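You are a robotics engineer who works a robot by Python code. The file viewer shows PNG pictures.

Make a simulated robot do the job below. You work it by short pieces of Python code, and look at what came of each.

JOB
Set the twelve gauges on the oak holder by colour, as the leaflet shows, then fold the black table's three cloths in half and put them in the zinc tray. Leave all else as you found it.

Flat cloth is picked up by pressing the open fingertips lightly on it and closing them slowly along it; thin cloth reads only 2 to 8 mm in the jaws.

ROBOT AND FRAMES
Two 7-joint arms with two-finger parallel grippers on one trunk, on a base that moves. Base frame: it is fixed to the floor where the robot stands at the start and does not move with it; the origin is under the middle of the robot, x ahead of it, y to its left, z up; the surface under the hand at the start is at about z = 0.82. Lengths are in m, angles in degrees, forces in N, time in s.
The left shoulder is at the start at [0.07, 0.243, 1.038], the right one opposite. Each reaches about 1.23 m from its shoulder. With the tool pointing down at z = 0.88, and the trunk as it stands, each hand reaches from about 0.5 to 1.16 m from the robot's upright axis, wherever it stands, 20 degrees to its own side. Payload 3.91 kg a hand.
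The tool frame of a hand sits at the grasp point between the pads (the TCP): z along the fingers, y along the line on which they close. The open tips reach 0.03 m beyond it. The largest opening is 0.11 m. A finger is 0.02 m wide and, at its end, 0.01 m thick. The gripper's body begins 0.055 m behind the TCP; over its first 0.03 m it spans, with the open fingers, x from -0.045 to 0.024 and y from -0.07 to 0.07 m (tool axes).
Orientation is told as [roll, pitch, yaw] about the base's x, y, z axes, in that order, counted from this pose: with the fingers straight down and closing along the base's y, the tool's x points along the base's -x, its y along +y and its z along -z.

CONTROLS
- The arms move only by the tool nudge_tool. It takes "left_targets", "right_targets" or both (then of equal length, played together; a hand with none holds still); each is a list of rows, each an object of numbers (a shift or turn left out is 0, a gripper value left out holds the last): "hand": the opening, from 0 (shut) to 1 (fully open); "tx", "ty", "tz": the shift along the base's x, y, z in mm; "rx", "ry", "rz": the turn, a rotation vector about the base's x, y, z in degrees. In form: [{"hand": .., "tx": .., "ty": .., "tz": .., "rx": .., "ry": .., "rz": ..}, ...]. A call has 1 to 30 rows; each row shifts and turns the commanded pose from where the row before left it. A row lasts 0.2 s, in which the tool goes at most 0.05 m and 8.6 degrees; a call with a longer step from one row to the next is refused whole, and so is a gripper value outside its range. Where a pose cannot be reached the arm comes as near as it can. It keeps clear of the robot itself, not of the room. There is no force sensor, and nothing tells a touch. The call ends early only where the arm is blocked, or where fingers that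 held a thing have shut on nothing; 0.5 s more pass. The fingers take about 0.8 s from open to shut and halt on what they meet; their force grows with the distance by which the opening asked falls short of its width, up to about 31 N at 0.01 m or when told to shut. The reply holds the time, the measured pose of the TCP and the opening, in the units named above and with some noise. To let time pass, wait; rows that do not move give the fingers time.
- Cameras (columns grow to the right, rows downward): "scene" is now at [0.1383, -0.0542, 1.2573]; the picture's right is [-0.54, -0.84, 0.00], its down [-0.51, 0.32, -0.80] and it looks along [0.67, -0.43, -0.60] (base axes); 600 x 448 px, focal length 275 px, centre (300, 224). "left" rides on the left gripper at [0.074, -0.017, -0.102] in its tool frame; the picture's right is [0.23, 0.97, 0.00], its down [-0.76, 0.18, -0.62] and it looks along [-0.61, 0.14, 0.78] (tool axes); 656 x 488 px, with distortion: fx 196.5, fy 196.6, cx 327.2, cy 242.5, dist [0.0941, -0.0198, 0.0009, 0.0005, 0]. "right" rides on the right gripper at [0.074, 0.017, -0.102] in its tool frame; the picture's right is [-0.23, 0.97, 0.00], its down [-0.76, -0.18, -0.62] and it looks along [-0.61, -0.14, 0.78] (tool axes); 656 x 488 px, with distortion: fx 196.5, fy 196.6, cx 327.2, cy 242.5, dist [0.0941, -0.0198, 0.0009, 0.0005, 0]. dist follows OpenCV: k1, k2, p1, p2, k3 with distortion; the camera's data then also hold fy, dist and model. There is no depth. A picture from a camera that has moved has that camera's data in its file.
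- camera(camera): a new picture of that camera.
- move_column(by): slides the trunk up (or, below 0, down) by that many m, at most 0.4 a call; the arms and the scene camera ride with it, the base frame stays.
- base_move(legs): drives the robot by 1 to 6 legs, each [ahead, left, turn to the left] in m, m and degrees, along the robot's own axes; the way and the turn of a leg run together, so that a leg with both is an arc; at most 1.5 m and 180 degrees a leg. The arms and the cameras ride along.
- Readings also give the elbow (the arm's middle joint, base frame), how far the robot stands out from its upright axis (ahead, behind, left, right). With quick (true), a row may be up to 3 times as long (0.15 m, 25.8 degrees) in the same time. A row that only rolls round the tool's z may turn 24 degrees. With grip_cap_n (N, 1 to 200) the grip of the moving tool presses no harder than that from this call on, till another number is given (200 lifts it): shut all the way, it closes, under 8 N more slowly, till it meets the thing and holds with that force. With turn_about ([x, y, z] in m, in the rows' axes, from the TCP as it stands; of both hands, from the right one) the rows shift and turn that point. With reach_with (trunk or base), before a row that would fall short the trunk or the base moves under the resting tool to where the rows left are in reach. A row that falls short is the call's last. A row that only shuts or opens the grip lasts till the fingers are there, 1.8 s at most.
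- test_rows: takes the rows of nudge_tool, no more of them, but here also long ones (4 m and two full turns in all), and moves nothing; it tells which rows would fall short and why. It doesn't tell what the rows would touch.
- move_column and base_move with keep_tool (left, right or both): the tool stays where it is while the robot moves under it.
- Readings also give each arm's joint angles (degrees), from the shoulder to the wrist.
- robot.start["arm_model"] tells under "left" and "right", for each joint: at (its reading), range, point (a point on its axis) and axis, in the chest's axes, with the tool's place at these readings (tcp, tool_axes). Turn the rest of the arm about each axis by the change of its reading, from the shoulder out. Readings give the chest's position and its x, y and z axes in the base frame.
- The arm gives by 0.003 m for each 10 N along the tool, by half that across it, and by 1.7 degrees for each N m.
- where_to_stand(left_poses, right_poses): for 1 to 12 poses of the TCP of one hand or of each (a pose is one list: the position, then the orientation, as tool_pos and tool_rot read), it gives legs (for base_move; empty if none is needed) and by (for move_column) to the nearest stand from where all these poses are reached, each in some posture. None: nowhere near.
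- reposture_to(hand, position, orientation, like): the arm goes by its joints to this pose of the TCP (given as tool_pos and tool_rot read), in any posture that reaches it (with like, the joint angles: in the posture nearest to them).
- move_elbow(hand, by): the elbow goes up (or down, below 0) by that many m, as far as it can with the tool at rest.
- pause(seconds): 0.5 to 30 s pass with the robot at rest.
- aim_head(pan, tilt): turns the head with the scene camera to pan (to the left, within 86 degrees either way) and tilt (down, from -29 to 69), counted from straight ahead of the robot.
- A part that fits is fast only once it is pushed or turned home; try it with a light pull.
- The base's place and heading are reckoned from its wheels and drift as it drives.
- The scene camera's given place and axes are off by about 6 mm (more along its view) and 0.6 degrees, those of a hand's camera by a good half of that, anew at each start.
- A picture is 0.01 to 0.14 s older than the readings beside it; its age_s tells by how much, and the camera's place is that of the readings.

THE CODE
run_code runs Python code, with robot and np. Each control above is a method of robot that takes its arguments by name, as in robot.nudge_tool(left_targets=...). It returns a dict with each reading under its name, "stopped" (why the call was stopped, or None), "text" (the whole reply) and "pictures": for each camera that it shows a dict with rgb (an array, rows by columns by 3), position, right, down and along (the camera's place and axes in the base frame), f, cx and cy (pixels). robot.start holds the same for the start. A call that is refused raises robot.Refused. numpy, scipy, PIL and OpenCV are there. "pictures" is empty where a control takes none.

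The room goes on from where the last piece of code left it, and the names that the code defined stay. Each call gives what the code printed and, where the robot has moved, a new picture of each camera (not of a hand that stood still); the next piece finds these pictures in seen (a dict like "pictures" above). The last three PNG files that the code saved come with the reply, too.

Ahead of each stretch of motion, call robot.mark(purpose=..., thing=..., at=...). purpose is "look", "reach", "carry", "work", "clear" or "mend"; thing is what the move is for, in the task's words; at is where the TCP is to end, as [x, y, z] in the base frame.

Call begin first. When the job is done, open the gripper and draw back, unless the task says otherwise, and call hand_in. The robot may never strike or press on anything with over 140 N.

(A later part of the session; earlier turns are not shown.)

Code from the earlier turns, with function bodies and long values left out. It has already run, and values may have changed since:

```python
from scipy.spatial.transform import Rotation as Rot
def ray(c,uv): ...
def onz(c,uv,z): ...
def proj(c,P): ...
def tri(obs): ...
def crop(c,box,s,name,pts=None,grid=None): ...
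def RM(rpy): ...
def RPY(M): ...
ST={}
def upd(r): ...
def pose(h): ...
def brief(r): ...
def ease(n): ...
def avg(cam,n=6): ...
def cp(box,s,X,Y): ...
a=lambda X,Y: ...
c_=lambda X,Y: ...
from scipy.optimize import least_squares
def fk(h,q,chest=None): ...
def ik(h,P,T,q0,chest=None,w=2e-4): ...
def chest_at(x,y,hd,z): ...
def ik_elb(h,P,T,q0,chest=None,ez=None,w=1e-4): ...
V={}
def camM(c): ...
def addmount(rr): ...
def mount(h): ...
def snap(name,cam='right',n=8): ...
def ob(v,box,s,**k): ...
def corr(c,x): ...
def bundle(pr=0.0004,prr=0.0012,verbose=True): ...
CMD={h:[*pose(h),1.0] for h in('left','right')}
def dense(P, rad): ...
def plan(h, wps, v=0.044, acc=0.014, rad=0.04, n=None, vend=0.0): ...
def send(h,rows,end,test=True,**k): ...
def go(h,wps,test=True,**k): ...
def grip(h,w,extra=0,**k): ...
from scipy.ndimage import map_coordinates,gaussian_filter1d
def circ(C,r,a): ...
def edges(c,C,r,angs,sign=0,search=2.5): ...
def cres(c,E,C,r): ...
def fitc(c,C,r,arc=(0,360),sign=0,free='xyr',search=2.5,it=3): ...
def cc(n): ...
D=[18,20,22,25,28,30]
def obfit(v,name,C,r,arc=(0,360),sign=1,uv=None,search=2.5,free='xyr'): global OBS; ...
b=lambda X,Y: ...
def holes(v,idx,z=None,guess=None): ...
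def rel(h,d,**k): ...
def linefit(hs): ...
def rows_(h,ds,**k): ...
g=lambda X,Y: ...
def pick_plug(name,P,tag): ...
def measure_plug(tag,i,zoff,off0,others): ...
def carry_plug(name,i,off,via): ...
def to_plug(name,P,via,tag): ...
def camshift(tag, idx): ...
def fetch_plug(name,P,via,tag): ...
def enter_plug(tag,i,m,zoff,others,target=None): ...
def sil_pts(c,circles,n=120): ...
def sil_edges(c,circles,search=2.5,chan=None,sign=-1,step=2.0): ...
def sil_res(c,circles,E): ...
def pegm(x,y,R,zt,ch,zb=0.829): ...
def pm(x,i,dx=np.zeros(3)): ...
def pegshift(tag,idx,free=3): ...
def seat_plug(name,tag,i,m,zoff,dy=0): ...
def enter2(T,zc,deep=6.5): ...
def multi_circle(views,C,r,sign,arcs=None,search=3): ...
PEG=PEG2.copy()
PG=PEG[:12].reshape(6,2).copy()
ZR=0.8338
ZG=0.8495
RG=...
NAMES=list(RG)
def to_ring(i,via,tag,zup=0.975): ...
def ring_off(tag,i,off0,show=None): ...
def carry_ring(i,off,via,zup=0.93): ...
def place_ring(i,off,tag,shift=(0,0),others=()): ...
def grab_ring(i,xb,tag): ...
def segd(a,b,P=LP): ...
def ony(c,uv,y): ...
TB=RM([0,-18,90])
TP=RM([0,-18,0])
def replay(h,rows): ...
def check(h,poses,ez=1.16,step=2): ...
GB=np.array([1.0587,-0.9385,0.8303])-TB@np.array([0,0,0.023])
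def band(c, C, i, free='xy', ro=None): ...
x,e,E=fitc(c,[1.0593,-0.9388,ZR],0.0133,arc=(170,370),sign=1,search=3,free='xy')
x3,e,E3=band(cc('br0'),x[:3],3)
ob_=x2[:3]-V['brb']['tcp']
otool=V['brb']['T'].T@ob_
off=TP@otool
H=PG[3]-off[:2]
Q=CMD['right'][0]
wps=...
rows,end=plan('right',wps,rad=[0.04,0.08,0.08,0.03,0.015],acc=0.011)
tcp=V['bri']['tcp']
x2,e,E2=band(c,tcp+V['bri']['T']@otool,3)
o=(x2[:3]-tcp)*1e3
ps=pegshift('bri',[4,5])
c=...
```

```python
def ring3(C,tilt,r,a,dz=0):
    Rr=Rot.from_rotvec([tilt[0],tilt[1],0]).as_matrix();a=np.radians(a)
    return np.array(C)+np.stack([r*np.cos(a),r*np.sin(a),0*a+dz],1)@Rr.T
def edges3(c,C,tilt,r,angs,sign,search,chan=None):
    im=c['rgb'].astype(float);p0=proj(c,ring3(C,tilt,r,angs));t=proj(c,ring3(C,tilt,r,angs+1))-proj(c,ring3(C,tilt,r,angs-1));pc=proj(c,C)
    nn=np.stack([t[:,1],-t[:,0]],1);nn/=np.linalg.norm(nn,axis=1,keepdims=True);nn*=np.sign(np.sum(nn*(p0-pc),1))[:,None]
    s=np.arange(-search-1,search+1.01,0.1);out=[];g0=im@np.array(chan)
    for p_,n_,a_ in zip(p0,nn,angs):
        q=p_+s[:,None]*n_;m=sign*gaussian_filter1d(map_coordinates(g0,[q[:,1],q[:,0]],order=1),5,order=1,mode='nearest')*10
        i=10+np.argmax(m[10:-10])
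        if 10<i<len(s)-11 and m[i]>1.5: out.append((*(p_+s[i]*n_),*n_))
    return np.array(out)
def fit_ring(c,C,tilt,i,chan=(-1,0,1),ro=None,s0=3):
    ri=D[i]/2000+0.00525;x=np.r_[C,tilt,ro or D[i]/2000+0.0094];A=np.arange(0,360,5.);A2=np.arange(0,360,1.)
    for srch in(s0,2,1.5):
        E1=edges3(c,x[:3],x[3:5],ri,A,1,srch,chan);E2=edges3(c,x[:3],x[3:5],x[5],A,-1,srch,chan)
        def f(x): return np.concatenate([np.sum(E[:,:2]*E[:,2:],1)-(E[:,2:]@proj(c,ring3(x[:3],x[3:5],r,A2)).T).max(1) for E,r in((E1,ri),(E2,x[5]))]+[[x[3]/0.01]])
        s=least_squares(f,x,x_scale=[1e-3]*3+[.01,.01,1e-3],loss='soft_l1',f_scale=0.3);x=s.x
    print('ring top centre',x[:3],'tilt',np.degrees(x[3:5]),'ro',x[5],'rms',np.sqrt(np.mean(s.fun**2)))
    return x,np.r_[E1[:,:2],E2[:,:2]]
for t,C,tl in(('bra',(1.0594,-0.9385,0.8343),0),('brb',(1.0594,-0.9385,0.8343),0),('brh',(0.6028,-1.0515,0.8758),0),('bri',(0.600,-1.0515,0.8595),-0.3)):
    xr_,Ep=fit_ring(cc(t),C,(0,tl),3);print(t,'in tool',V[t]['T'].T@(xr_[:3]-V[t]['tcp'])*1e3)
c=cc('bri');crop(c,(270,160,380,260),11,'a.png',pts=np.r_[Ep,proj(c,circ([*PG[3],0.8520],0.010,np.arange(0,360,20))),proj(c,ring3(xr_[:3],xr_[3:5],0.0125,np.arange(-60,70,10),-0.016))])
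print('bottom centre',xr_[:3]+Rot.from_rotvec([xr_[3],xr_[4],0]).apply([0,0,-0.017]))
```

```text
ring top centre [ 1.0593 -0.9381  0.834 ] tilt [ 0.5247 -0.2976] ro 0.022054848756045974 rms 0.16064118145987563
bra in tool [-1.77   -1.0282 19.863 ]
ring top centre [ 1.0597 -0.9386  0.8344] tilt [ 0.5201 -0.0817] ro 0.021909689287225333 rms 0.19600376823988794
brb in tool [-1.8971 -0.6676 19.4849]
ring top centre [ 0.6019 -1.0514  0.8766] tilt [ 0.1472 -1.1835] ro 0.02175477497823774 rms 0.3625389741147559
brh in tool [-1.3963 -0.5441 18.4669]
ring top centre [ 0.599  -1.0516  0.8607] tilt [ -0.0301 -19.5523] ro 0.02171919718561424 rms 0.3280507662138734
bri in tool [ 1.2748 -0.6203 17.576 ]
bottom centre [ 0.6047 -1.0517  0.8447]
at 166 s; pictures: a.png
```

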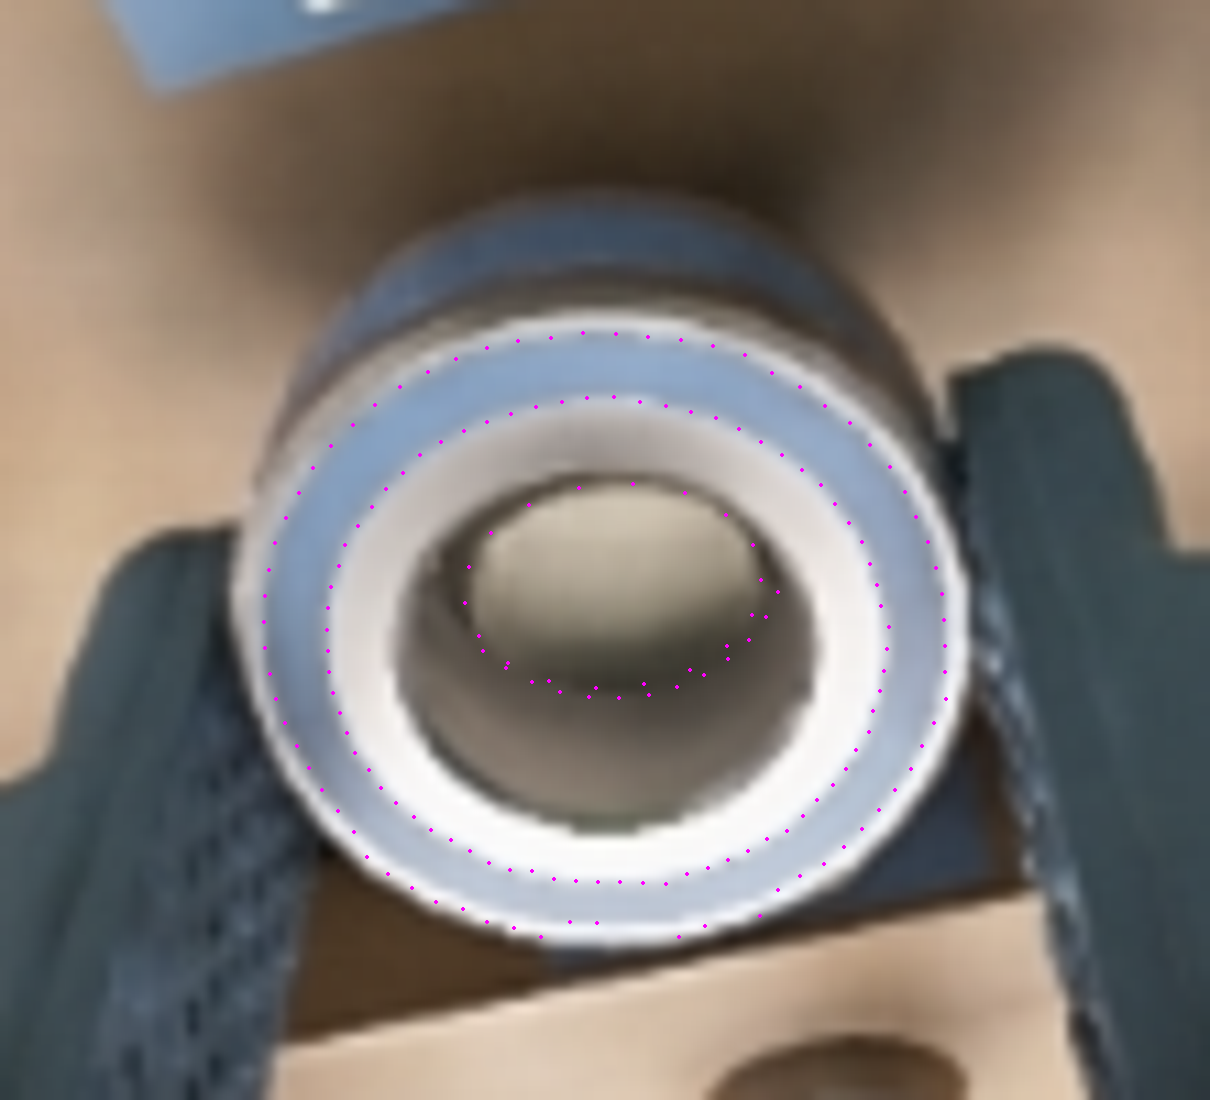

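```python
def pivot_rows(h,piv,rv,shift,n):
    P0,T0=CMD[h][0],CMD[h][1];s=ease(n);rows=[];Pp=P0
    for k in range(1,n+1):
        Rk=Rot.from_rotvec(np.array(rv)*s[k],degrees=True);P=piv+Rk.apply(P0-piv)+np.array(shift)*s[k];d=(P-Pp)*1e3;Pp=P;w=np.array(rv)*(s[k]-s[k-1])
        rows.append(dict(tx=float(d[0]),ty=float(d[1]),tz=float(d[2]),rx=float(w[0]),ry=float(w[1]),rz=float(w[2])))
    return rows,[Pp,Rot.from_rotvec(rv,degrees=True).as_matrix()@T0,CMD[h][2]]
piv=np.array([0.6160,-1.0515,0.849])+(CMD['right'][0]-V['bri']['tcp'])
rows,end=pivot_rows('right',piv,[0,19,0],[-0.0005,0,0.007],6);print(end[0])
robot.mark(purpose="mend",thing="blue ring gauge",at=[float(t) for t in end[0]])
send('right',rows,end)
snap('brm');c=cc('brm')
xr_,Ep=fit_ring(c,V['brm']['tcp']+V['brm']['T']@np.array([1.3,-0.6,17.6])/1e3,(0,0),3);print('in tool',V['brm']['T'].T@(xr_[:3]-V['brm']['tcp'])*1e3)
print(pegshift('brm',[4,5]),PG[3]);print('green band',band(c,[*PG[2],0.8465],2)[:2],PG[2])
crop(c,(200,130,450,280),5,'a.png',pts=np.r_[Ep,sil_pts(c,pm(PEG,3),30)])
```

```text
[ 0.6037 -1.0505  0.8918]
right 6 rows t 167.8 pos [0.6045, -1.0507, 0.8905] err mm [ 0.8 -0.2 -1.3] rot [-0.1, 1.3, 0.1] w 0.0461 q [ 80.  36. -95. 135.  78. -88. 100.] elb [0.654, -1.5509, 1.108] chest z 1.1872
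ring top centre [ 0.6027 -1.0513  0.8733] tilt [-0.008   0.1573] ro 0.021704850773755717 rms 0.30816004197185576
in tool [ 1.4673 -0.546  17.2094]
(array([-0.4779,  0.2416,  1.3197]), np.float64(0.46003675741389116)) [ 0.6022 -1.0513]
green band (array([ 0.5986, -0.9827,  0.8465,  0.016 ]), 0.23715908935771937) [ 0.5985 -0.9834]
at 168 s; pictures: scene, right, a.png
```

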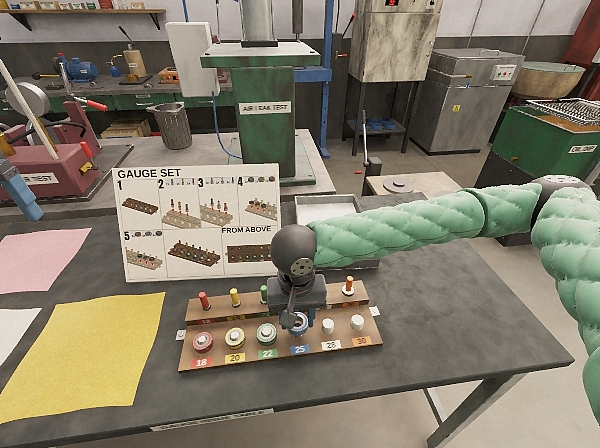

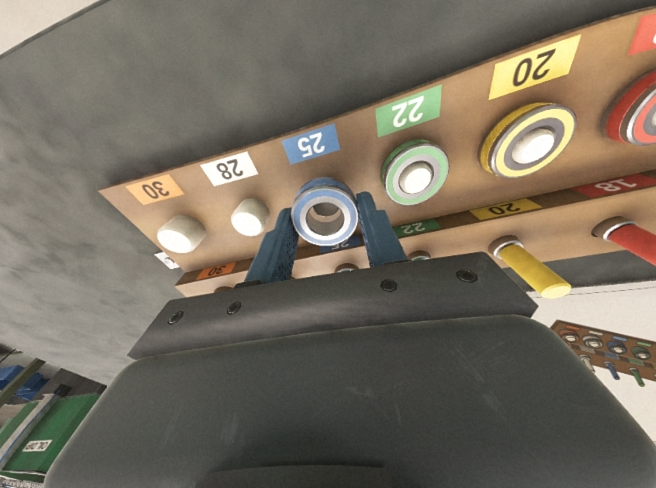

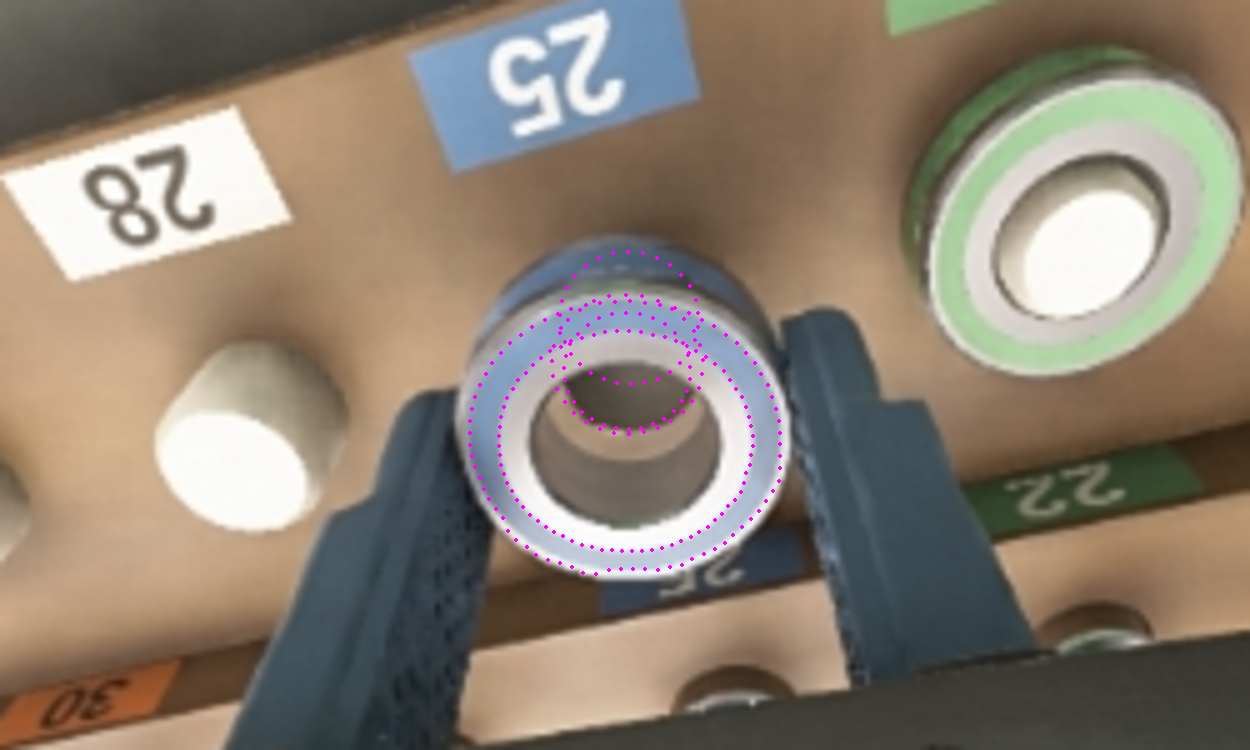

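```python
CH={0:(1,-1,0),1:(0.5,0.5,-1),2:(-0.5,1,-0.5),3:(-1,0,1),5:(1,0,-1)}
for t,i,oth in(('rrh',0,[1,2]),('rri',0,[1,2]),('yrh',1,[2,3]),('yri',1,[2,3]),('grh',2,[3,4]),('gri',2,[3,4]),('brm',3,[4,5])):
    c=cc(t);tcp=V[t]['tcp'];C=tcp+np.array([0.0005 if i<3 else -0.002,-0.0006,-0.0167 if i<3 else -0.0178])
    xr_,Ep=fit_ring(c,C,(0,0),i,CH[i]);ps=pegshift(t,oth)[0];ps2=pegshift(t,oth[:1],2)[0]
    xb_,e,E=fitc(c,C,D[i]/2000+0.00525,sign=0,search=1.5,free='xy')
    print(t,'ring-peg (free z)',(xr_[:2]-PG[i])*1e3-ps[:2],'zoff',(xr_[2]-tcp[2])*1e3,'| fixed z',(xb_[:2]-PG[i])*1e3-ps[:2],'ps',ps,ps2)
    if t.endswith('h') or t=='brm':
        xp,e,E=fitc(c,[*PG[i],0.8506+ps[2]/1e3],D[i]/2000-0.002,arc=(-35,35),sign=1,search=2,free='xy');print('    own peg far edge',(xp[:2]-PG[i])*1e3,e,len(E))
```

```text
ring top centre [ 0.5913 -0.8469  0.875 ] tilt [-0.0165  0.1991] ro 0.01817585673878084 rms 0.12207148199773099
rrh ring-peg (free z) [0.5965 0.3596] zoff -16.56932349814999 | fixed z [0.7647 0.3326] ps [-0.5725  0.3147  0.7071] [-0.3889 -0.0897  0.    ]
    own peg far edge [-0.9506  0.2369] 0.1553215555757247 12
ring top centre [ 0.5918 -0.8477  0.8595] tilt [-0.0113 -0.1626] ro 0.01818004709141215 rms 0.12293802049190986
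rri ring-peg (free z) [0.4492 0.1727] zoff -16.77239023646182 | fixed z [0.4686 0.1859] ps [ 0.0284 -0.3265  0.4875] [ 0.0498 -0.5265  0.    ]
ring top centre [ 0.5945 -0.9157  0.8754] tilt [-0.065   0.9077] ro 0.019173210032137625 rms 0.1437732651505816
yrh ring-peg (free z) [-0.23   -0.3537] zoff -16.576899304680538 | fixed z [-0.0702 -0.3517] ps [-0.1976  0.0778  1.0941] [ 0.245  -0.5399  0.    ]
    own peg far edge [-0.9755  0.1655] 0.0925351885333606 14
ring top centre [ 0.5952 -0.9156  0.8596] tilt [-0.0291  0.8811] ro 0.01918555976599142 rms 0.12860398816102778
yri ring-peg (free z) [ 0.4493 -0.074 ] zoff -16.64040237594744 | fixed z [ 0.5503 -0.0677] ps [-0.2423 -0.1273  0.8315] [ 0.177  -0.6731  0.    ]
ring top centre [ 0.5989 -0.9834  0.8751] tilt [-0.0927  0.3871] ro 0.020136251764114075 rms 0.15115097092623841
grh ring-peg (free z) [0.4572 0.0596] zoff -16.428088834346212 | fixed z [0.6734 0.0795] ps [-0.1168 -0.0981  0.5856] [ 0.0307 -0.3604  0.    ]
    own peg far edge [-0.8232  0.1297] 0.09830330802731899 14
ring top centre [ 0.5989 -0.9836  0.8602] tilt [ 0.0342 -0.245 ] ro 0.02014767159884019 rms 0.12535333435703586
gri ring-peg (free z) [ 0.5548 -0.1971] zoff -16.524628238391404 | fixed z [ 0.6976 -0.1532] ps [-0.1974  0.0227  0.9086] [ 0.1335 -0.572   0.    ]
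ring top centre [ 0.6027 -1.0513  0.8733] tilt [-0.0132  0.1669] ro 0.021703048373793277 rms 0.30694818373899685
brm ring-peg (free z) [ 1.0368 -0.2281] zoff -17.172349006227662 | fixed z [ 1.325  -0.2612] ps [-0.4779  0.2416  1.3197] [ 0.1126 -0.6613  0.    ]
    own peg far edge [-0.6996  1.1066] 0.16322913729531965 14
at 168 s; pictures: none, as the robot has not moved
```

```python
robot.mark(purpose="carry",thing="blue ring gauge",at=[0.603,-1.0505,0.864])
rows_('right',[(-0.7,0.2,-2),(0,0,-2.5),(0,0,-2.5),(0,0,-2.5)])
snap('bri2');c=cc('bri2');tcp=V['bri2']['tcp']
xr_,Ep=fit_ring(c,tcp+V['bri2']['T']@np.array([1.4,-0.6,17.3])/1e3,(0,0),3);ps=pegshift('bri2',[4,5]);print(ps,(xr_[:2]-PG[3])*1e3-ps[0][:2])
crop(c,(230,130,430,265),6,'a.png',pts=Ep)
if abs(np.degrees(xr_[4]))<2 and xr_[2]<0.8655:
    rel('right',(0,0,(0.8293+0.0005+0.0178+0.017-CMD['right'][0][2])*1e3),v=0.006,acc=0.004)
    snap('bri3');xr_,Ep=fit_ring(cc('bri3'),V['bri3']['tcp']+V['bri3']['T']@np.array([1.4,-0.6,17.3])/1e3,(0,0),3)
    if abs(np.degrees(xr_[4]))<3:
        robot.mark(purpose="clear",thing="blue ring gauge",at=[0.603,-1.051,0.96])
        grip('right',0.054);snap('brs');c=cc('brs');xr_,Ep=fit_ring(c,[*PG[3],0.847],(0,0),3)
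        crop(c,(230,130,430,265),6,'b.png')
```

```text
right 4 rows t 169.1 pos [0.6044, -1.0508, 0.881] err mm [ 1.4 -0.5 -1.3] rot [-0.1, 1.1, 0.1] w 0.0461 q [ 80.  36. -95. 135.  77. -88. 100.] elb [0.653, -1.5511, 1.102] chest z 1.1872
ring top centre [ 0.6026 -1.0513  0.8638] tilt [ 0.0032 -0.1619] ro 0.021740600973214615 rms 0.32910982520700516
(array([-0.5794,  0.4217,  0.9166]), np.float64(0.5076027261605506)) [ 0.9726 -0.4202]
right 5 rows t 170.3 pos [0.6043, -1.0508, 0.8641] err mm [ 1.3 -0.5 -0.5] rot [-0.1, 1.0, 0.1] w 0.0461 q [ 78.  36. -96. 134.  75. -87. 100.] elb [0.651, -1.55, 1.091] chest z 1.1872
ring top centre [ 0.6029 -1.0513  0.8465] tilt [ 0.069  -1.4737] ro 0.02184961018700367 rms 0.2995966704226941
right 1 rows t 171.1 pos [0.6029, -1.0509, 0.8629] err mm [-0.1 -0.6 -1.7] rot [-0.1, 1.0, 0.1] w 0.054 q [ 78.  36. -96. 134.  74. -87. 100.] elb [0.651, -1.55, 1.09] chest z 1.1872
ring top centre [ 0.603  -1.0514  0.8455] tilt [ 0.0204 -1.4631] ro 0.02191035586405125 rms 0.2786690613556228
at 171 s; pictures: scene, right, a.png, b.png
```

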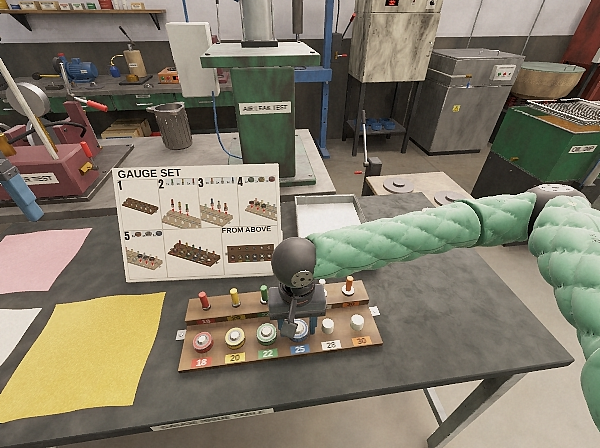

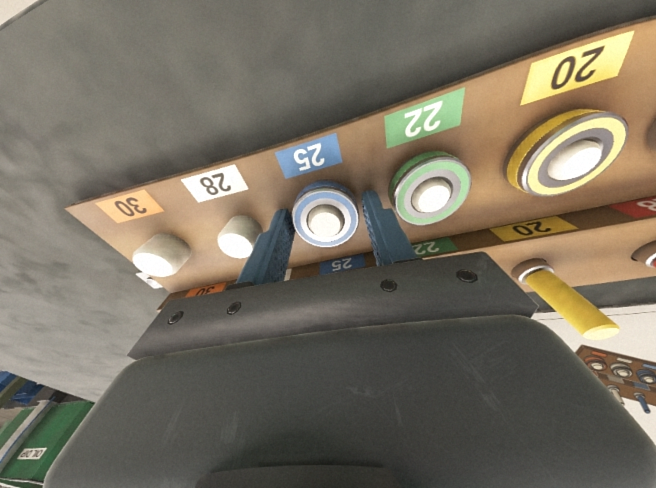

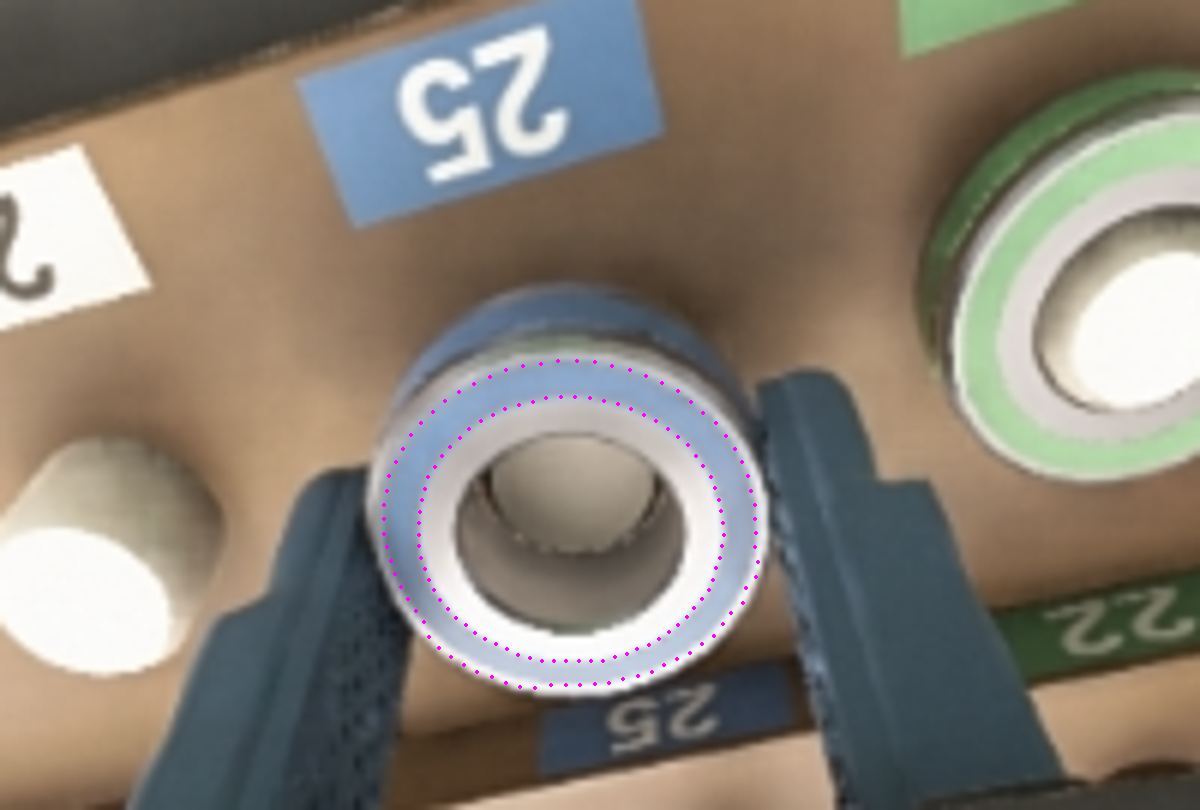

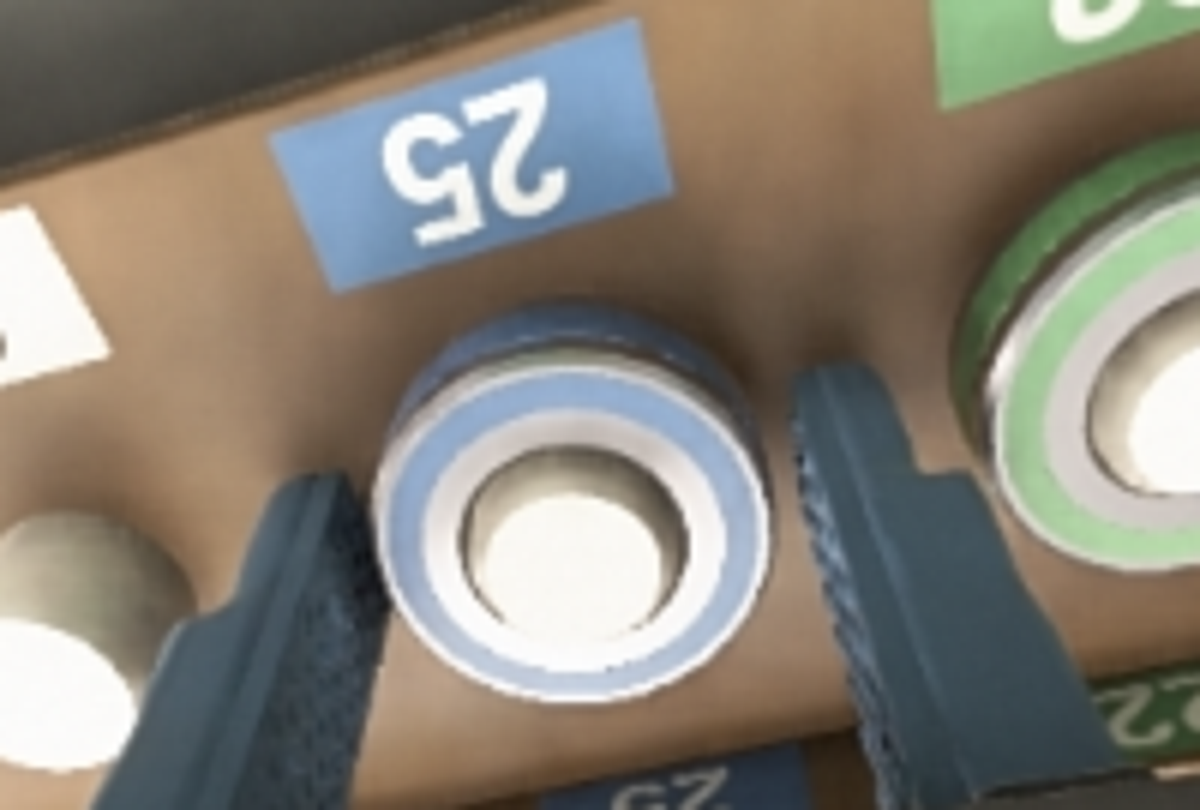

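```python
def to_ring(i,via,tag,zup=0.96):
    P=RG[NAMES[i]];Q=CMD['right'][0];T=np.array([P[0]-0.0003,P[1]+0.0010,ZG]);w=D[i]/1000+0.021+0.024
    robot.mark(purpose="reach",thing=NAMES[i]+" ring gauge",at=[float(t) for t in T])
    go('right',[((Q[0],Q[1],zup),)]+[(v,[0,0,0]) for v in via]+[((T[0],T[1],0.93),[0,0,0],w),(T,)],rad=[0.035]+[0.1]*len(via)+[0.04],acc=0.011)
    snap(tag);c=cc(tag)
    x,e,E=fitc(c,[*P,ZR],D[i]/2000+.0006,sign=1,search=4);print('bore',x,e,'off',(x[:3]-V[tag]['tcp'])*1e3)
    x2,e,E2=fitc(c,x[:3],D[i]/2000+.0103,sign=-1,search=2);print('outer',x2,e,'off',(x2[:3]-V[tag]['tcp'])*1e3)
    crop(c,(260,150,400,260),6,'c.png',pts=np.r_[E[:,:2],E2[:,:2]])
    return x,x2
xb,xo=to_ring(4,[(0.72,-1.2,0.965)],'wra')
off=grab_ring(4,xb,'wr')
carry_ring(4,off,[(0.74,-1.24,0.97)])
snap('wrh');o=ring_off('wrh',4,off,'a.png');ps=pegshift('wrh',[5],2);print(ps,V['wrh']['tcp']+off,PG[4])
c=cc('wrh');xp,e,E=fitc(c,[*PG[4],0.8515],D[4]/2000-0.002,arc=(-35,35),sign=1,search=2,free='xy');print('own peg far edge',(xp[:2]-PG[4])*1e3,e,len(E))
print('blue band',band(c,[*PG[3],0.8465],3)[:2],PG[3])
```

```text
right 18 rows t 175.2 pos [0.9213, -1.3896, 0.8503] err mm [ 1.1 -1.   0.8] rot [0.0, 0.0, -0.2] w 0.072 q [ 80.  57. -92.  98.  83. -80.  43.] elb [0.526, -1.696, 1.133] chest z 1.1872
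bore [ 0.9218 -1.3898  0.8338  0.0148] 0.4672545015696181 off [  0.5559  -0.4311 -16.7015]
outer [ 0.9221 -1.3899  0.8338  0.0246] 0.29392954920337194 off [  0.7908  -0.4614 -16.7015]
wra bore off [  0.5069  -0.3907 -16.7015] 0.18 far rim off [  0.9799  -0.4919 -16.7015] 0.15
right 1 rows t 176.3 pos [0.9217, -1.3899, 0.8504] err mm [ 1.5 -1.3  0.9] rot [0.0, -0.1, -0.3] w 0.0492 q [ 80.  57. -92.  98.  83. -80.  43.] elb [0.526, -1.696, 1.133] chest z 1.1871
wrb bore off [  0.09    -0.5179 -16.7987] 0.18 far rim off [  0.6042  -0.6944 -16.7987] 0.13
right 17 rows t 180.2 pos [0.6059, -1.1189, 0.891] err mm [ 0.3 -0.3 -2. ] rot [-0.1, 0.0, -0.3] w 0.0492 q [ 80.  45. -95. 139.  76. -88.  95.] elb [0.603, -1.621, 1.115] chest z 1.1881
wrh bore off [ -0.1288  -0.6092 -16.7987] 0.26 far rim off [  0.5784  -0.7331 -16.7987] 0.16
(array([ 0.2177, -0.5699,  0.    ]), np.float64(0.5098813098447994)) [ 0.6062 -1.1193  0.8743] [ 0.6057 -1.1192]
own peg far edge [-0.2749  0.522 ] 0.16716283398273848 14
blue band (array([ 0.6021, -1.0506,  0.8465,  0.0176]), 0.1432583696386876) [ 0.6022 -1.0513]
at 180 s; pictures: scene, right, c.png, a.png
```

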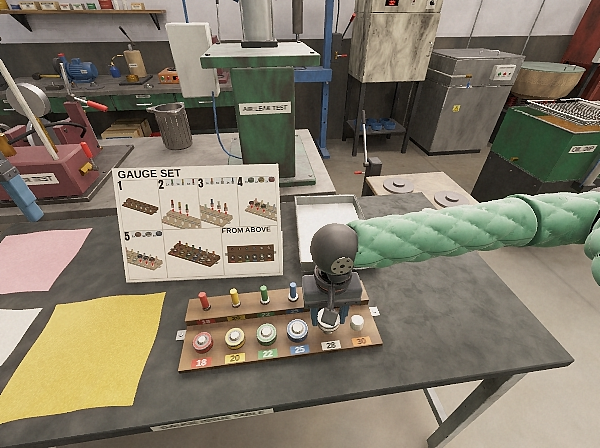

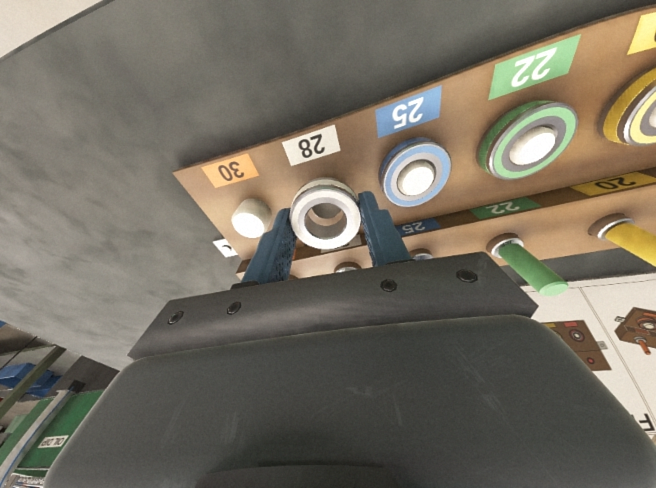

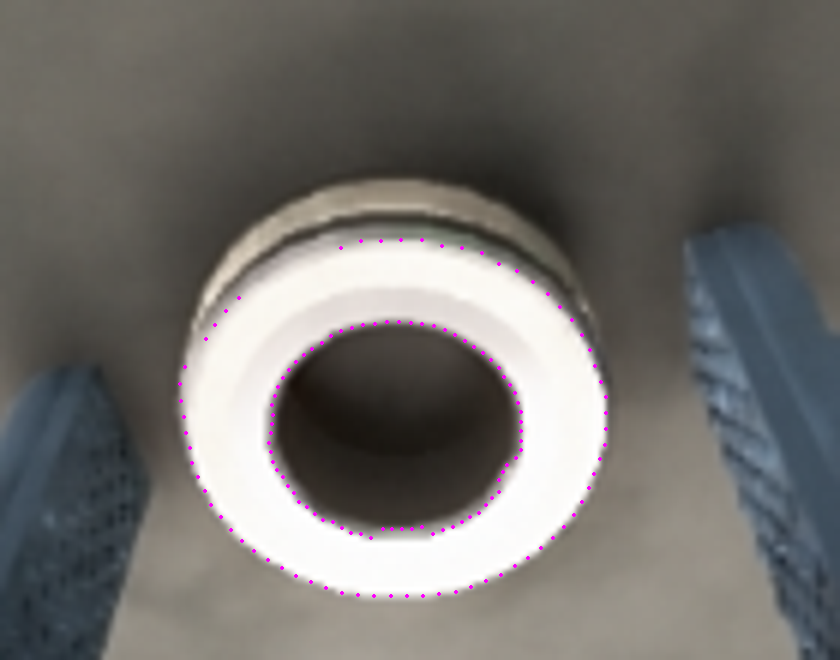

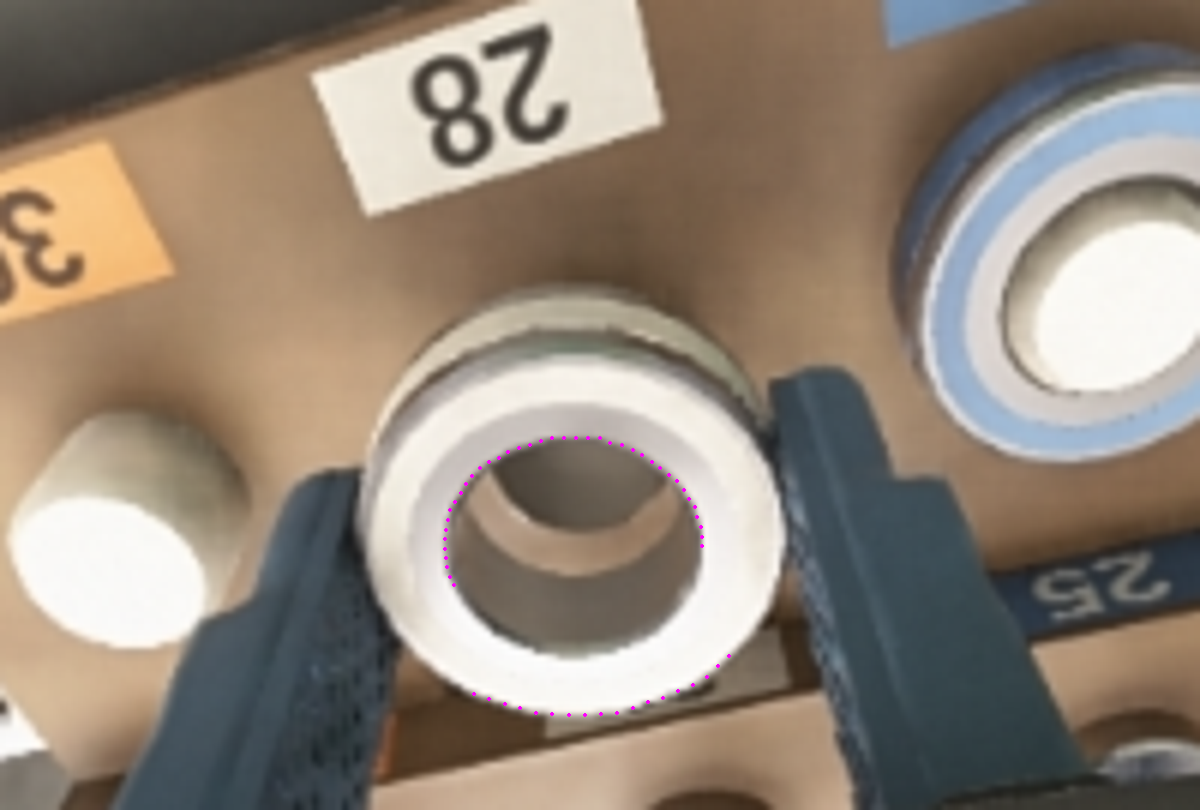

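```python
def rim(tag,i,off):
    c=cc(tag);tcp=V[tag]['tcp'];x2,e2,E2=fitc(c,tcp+off,D[i]/2000+.0104,arc=(-45,45),sign=-1,search=3,free='xy');x,e,E=fitc(c,tcp+off,D[i]/2000+.0008,arc=(120,240),sign=0,search=3,free='xy')
    crop(c,(230,130,430,265),5,'a.png',pts=np.r_[E[:,:2],E2[:,:2]])
    return np.r_[(x2[:2]-tcp[:2]),x[:2]-tcp[:2]]*1e3
def place_ring(i,off,tag,htag,shift=(0,0)):
    hb=-off[2]+0.017;r0_=rim(htag,i,off)
    T=PG[i]+np.array(shift)/1000-off[:2];zc=0.8512+hb;zs=0.8295+hb
    d=(T-np.array(ST['right_tool_pos'][:2]))*1e3*0.8;h=(ST['right_tool_pos'][2]-zc)*1e3;print('corr',d,'h',h)
    rows_('right',[(d[0]*.6,d[1]*.6,-(h-1.5)*.45),(d[0]*.4,d[1]*.4,-(h-1.5)*.55),(0,0,-2.2),(0,0,-2.4),(0,0,-2.4)])
    snap(tag);r1_=rim(tag,i,off);tcp=V[tag]['tcp'];depth=(zc-tcp[2])*1e3
    print('depth',depth,'rim change',r1_-r0_,'rot',RPY(V[tag]['T']))
    if depth<3.5 or np.abs(r1_-r0_).max()>0.8: return False
    rel('right',(0,0,(zs-CMD['right'][0][2])*1e3),v=0.007,acc=0.005)
    assert ST['right_tool_pos'][2]-zs<0.0025
    P=CMD['right'][0]
    robot.mark(purpose="clear",thing=NAMES[i]+" ring gauge",at=[float(P[0]),float(P[1]),0.96])
    grip('right',D[i]/1000+0.021+0.007);snap(tag+'s');c=cc(tag+'s')
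    x,e,E=fitc(c,[*PG[i],0.8463],D[i]/2000+.0104,arc=(-45,45),sign=-1,search=3,free='yz');print('ring top after release',x,e)
    crop(c,(230,130,430,265),5,'b.png',pts=E[:,:2])
    return abs(x[2]-0.8463)<0.003
if place_ring(4,off,'wri','wrh',(0.2,0.2)):
    xb,xo=to_ring(5,[(0.76,-1.28,0.965)],'ora')
    off=grab_ring(5,xb,'or')
    carry_ring(5,off,[(0.76,-1.3,0.97)])
    snap('orh');o=ring_off('orh',5,off,'a.png');print(V['orh']['tcp']+off,PG[5])
    c=cc('orh');xp,e,E=fitc(c,[*PG[5],0.8515],D[5]/2000-0.002,arc=(-35,35),sign=1,search=2,free='xy');print('own peg far edge',(xp[:2]-PG[5])*1e3,e,len(E))
    print('blue band',band(c,[*PG[3],0.8465],3)[:2],PG[3])
```

```text
corr [-0.1187  0.3724] h 6.001261470808927
right 5 rows t 181.6 pos [0.606, -1.1188, 0.8799] err mm [ 0.6 -0.5 -1.6] rot [-0.1, -0.1, -0.3] w 0.0492 q [ 79.  45. -95. 138.  75. -87.  95.] elb [0.602, -1.62, 1.108] chest z 1.1881
depth 4.992606141668632 rim change [ 0.1091  0.0971 -0.0327  0.0764] rot [-0.1039 -0.1358 -0.2716]
right 4 rows t 182.7 pos [0.606, -1.1189, 0.8623] err mm [ 0.6 -0.6 -1. ] rot [-0.1, -0.1, -0.3] w 0.0492 q [ 78.  45. -96. 138.  72. -86.  95.] elb [0.6, -1.62, 1.098] chest z 1.1881
right 1 rows t 183.4 pos [0.6058, -1.119, 0.8622] err mm [ 0.4 -0.7 -1.1] rot [-0.1, 0.0, -0.3] w 0.0562 q [ 78.  45. -96. 138.  73. -86.  95.] elb [0.6, -1.62, 1.098] chest z 1.1881
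ring top after release [ 0.6057 -1.1194  0.8466  0.0244] 0.11226868042518907
right 21 rows t 188.0 pos [1.0156, -1.5497, 0.8504] err mm [ 0.8 -1.7  0.9] rot [0.0, 0.0, 0.0] w 0.0737 q [ 80.  56. -90.  75.  87. -80.  21.] elb [0.535, -1.689, 1.132] chest z 1.1873
bore [ 1.016  -1.549   0.8338  0.0159] 0.28771099056967897 off [  0.2866   0.6495 -16.6438]
outer [ 1.0161 -1.5491  0.8338  0.0256] 0.33771187852329493 off [  0.397    0.5847 -16.6438]
ora bore off [  0.1482   0.7039 -16.6438] 0.25 far rim off [  0.6851   0.5939 -16.6438] 0.1
right 1 rows t 189.0 pos [1.0156, -1.5492, 0.8504] err mm [ 0.8 -1.2  0.9] rot [0.0, 0.0, 0.0] w 0.0516 q [ 80.  56. -90.  75.  87. -80.  21.] elb [0.535, -1.689, 1.131] chest z 1.1871
orb bore off [  0.4078  -0.5291 -16.636 ] 0.2 far rim off [  0.95    -0.7311 -16.636 ] 0.18
right 20 rows t 193.5 pos [0.6099, -1.187, 0.892] err mm [ 1.  -0.6 -1. ] rot [-0.1, 0.1, 0.0] w 0.0516 q [ 79.  55. -94. 140.  76. -87.  87.] elb [0.54, -1.684, 1.124] chest z 1.1884
orh bore off [  0.2722  -0.5236 -16.636 ] 0.31 far rim off [  0.9948  -0.6311 -16.636 ] 0.19
[ 0.6104 -1.1875  0.8753] [ 0.6094 -1.1869]
own peg far edge [-1.117  -0.1069] 0.3471437687851642 14
blue band (array([ 0.6019, -1.0503,  0.8465,  0.0175]), 0.1511452579302968) [ 0.6022 -1.0513]
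at 193 s; pictures: scene, right, b.png, c.png, a.png
```

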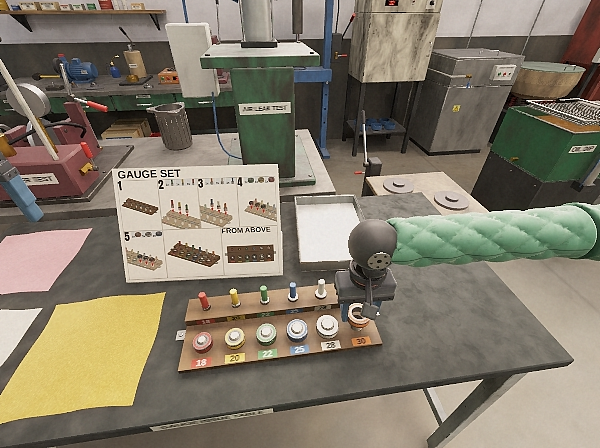

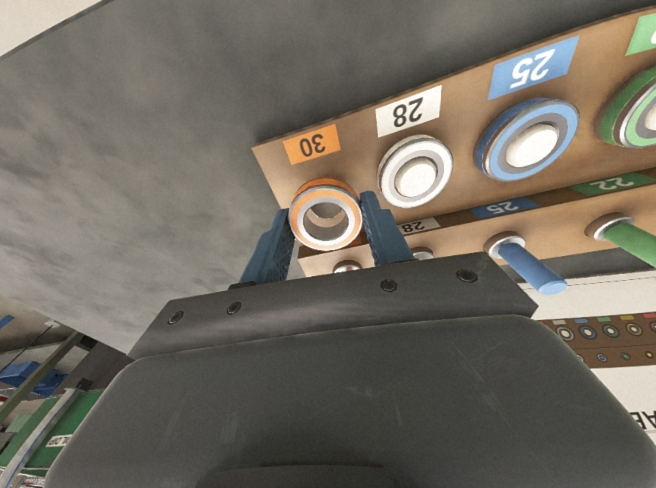

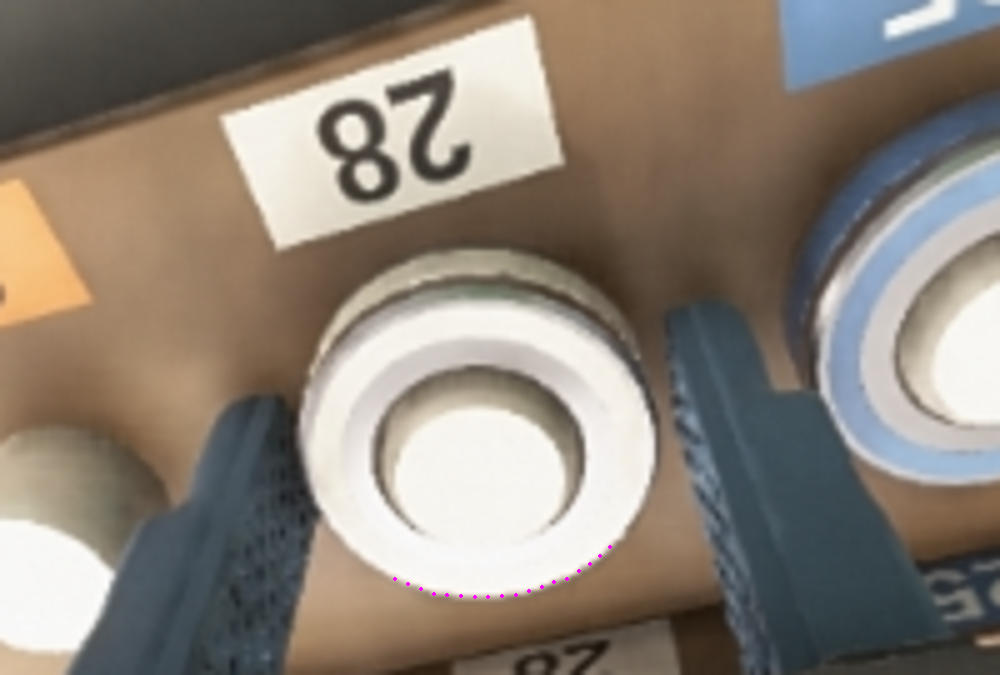

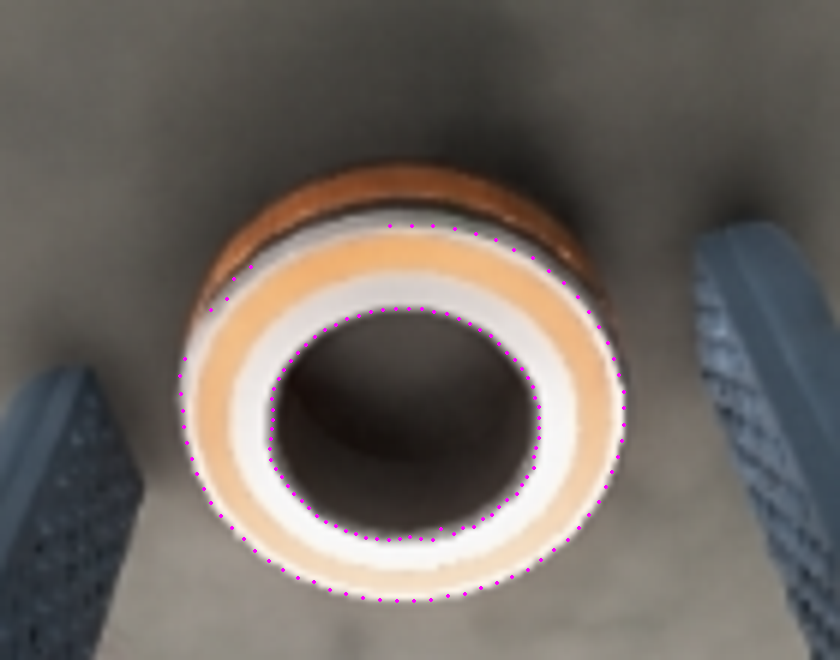

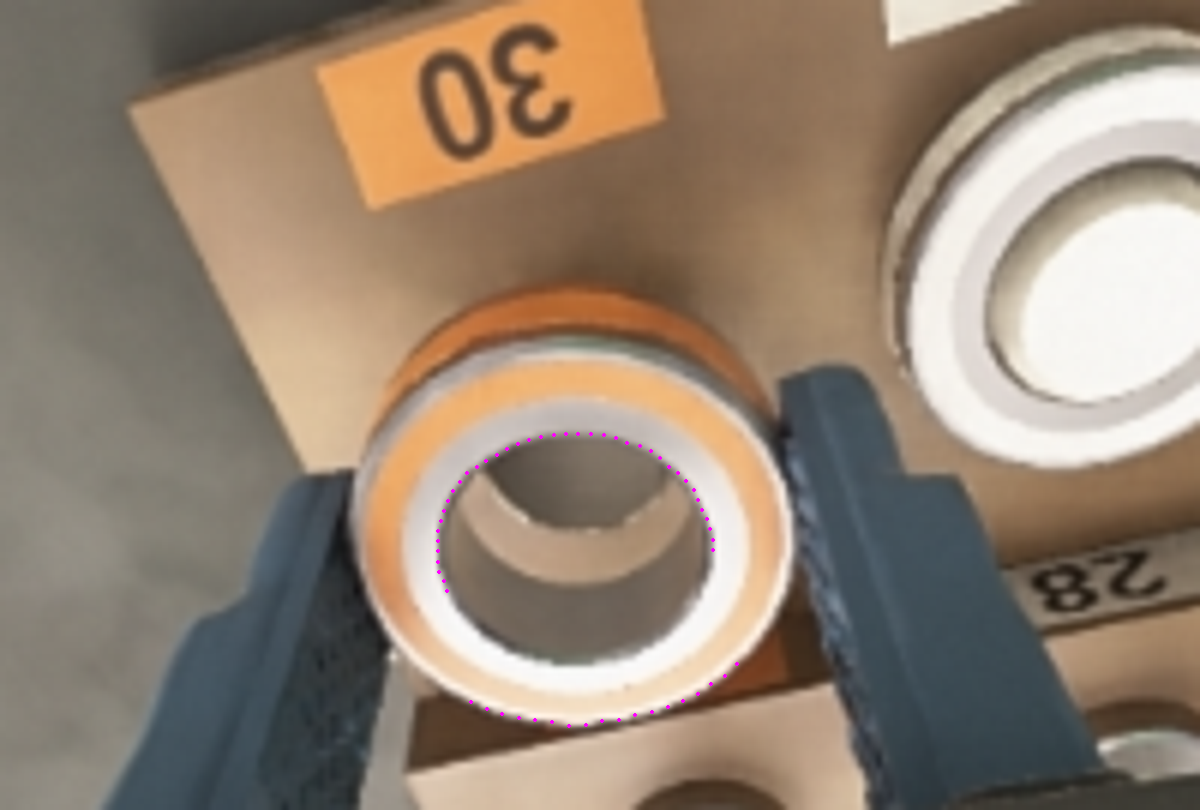

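```python
print(place_ring(5,off,'ori','orh',(0.0,0.1)))
```

```text
corr [-0.8161  0.5585] h 7.1639754183303594
right 5 rows t 194.8 pos [0.6092, -1.1867, 0.8791] err mm [ 1.1 -0.9 -1.2] rot [-0.1, 0.0, 0.0] w 0.0516 q [ 78.  55. -95. 140.  74. -86.  87.] elb [0.539, -1.683, 1.116] chest z 1.1884
depth 5.604205648094385 rim change [ 0.1266  0.0708  0.3361 -0.3404] rot [-0.1312 -0.0721 -0.008 ]
right 4 rows t 196.0 pos [0.6093, -1.1864, 0.8622] err mm [ 1.2 -0.6 -0.9] rot [-0.1, 0.0, 0.0] w 0.0516 q [ 78.  54. -96. 139.  72. -85.  87.] elb [0.54, -1.681, 1.111] chest z 1.1878
right 1 rows t 196.8 pos [0.6091, -1.1863, 0.8623] err mm [ 1.  -0.5 -0.8] rot [-0.1, 0.1, 0.0] w 0.0576 q [ 78.  54. -96. 139.  73. -85.  87.] elb [0.54, -1.681, 1.111] chest z 1.1878
ring top after release [ 0.6094 -1.1869  0.8467  0.0254] 0.13118694162037778
True
at 197 s; pictures: scene, right, a.png, b.png
```

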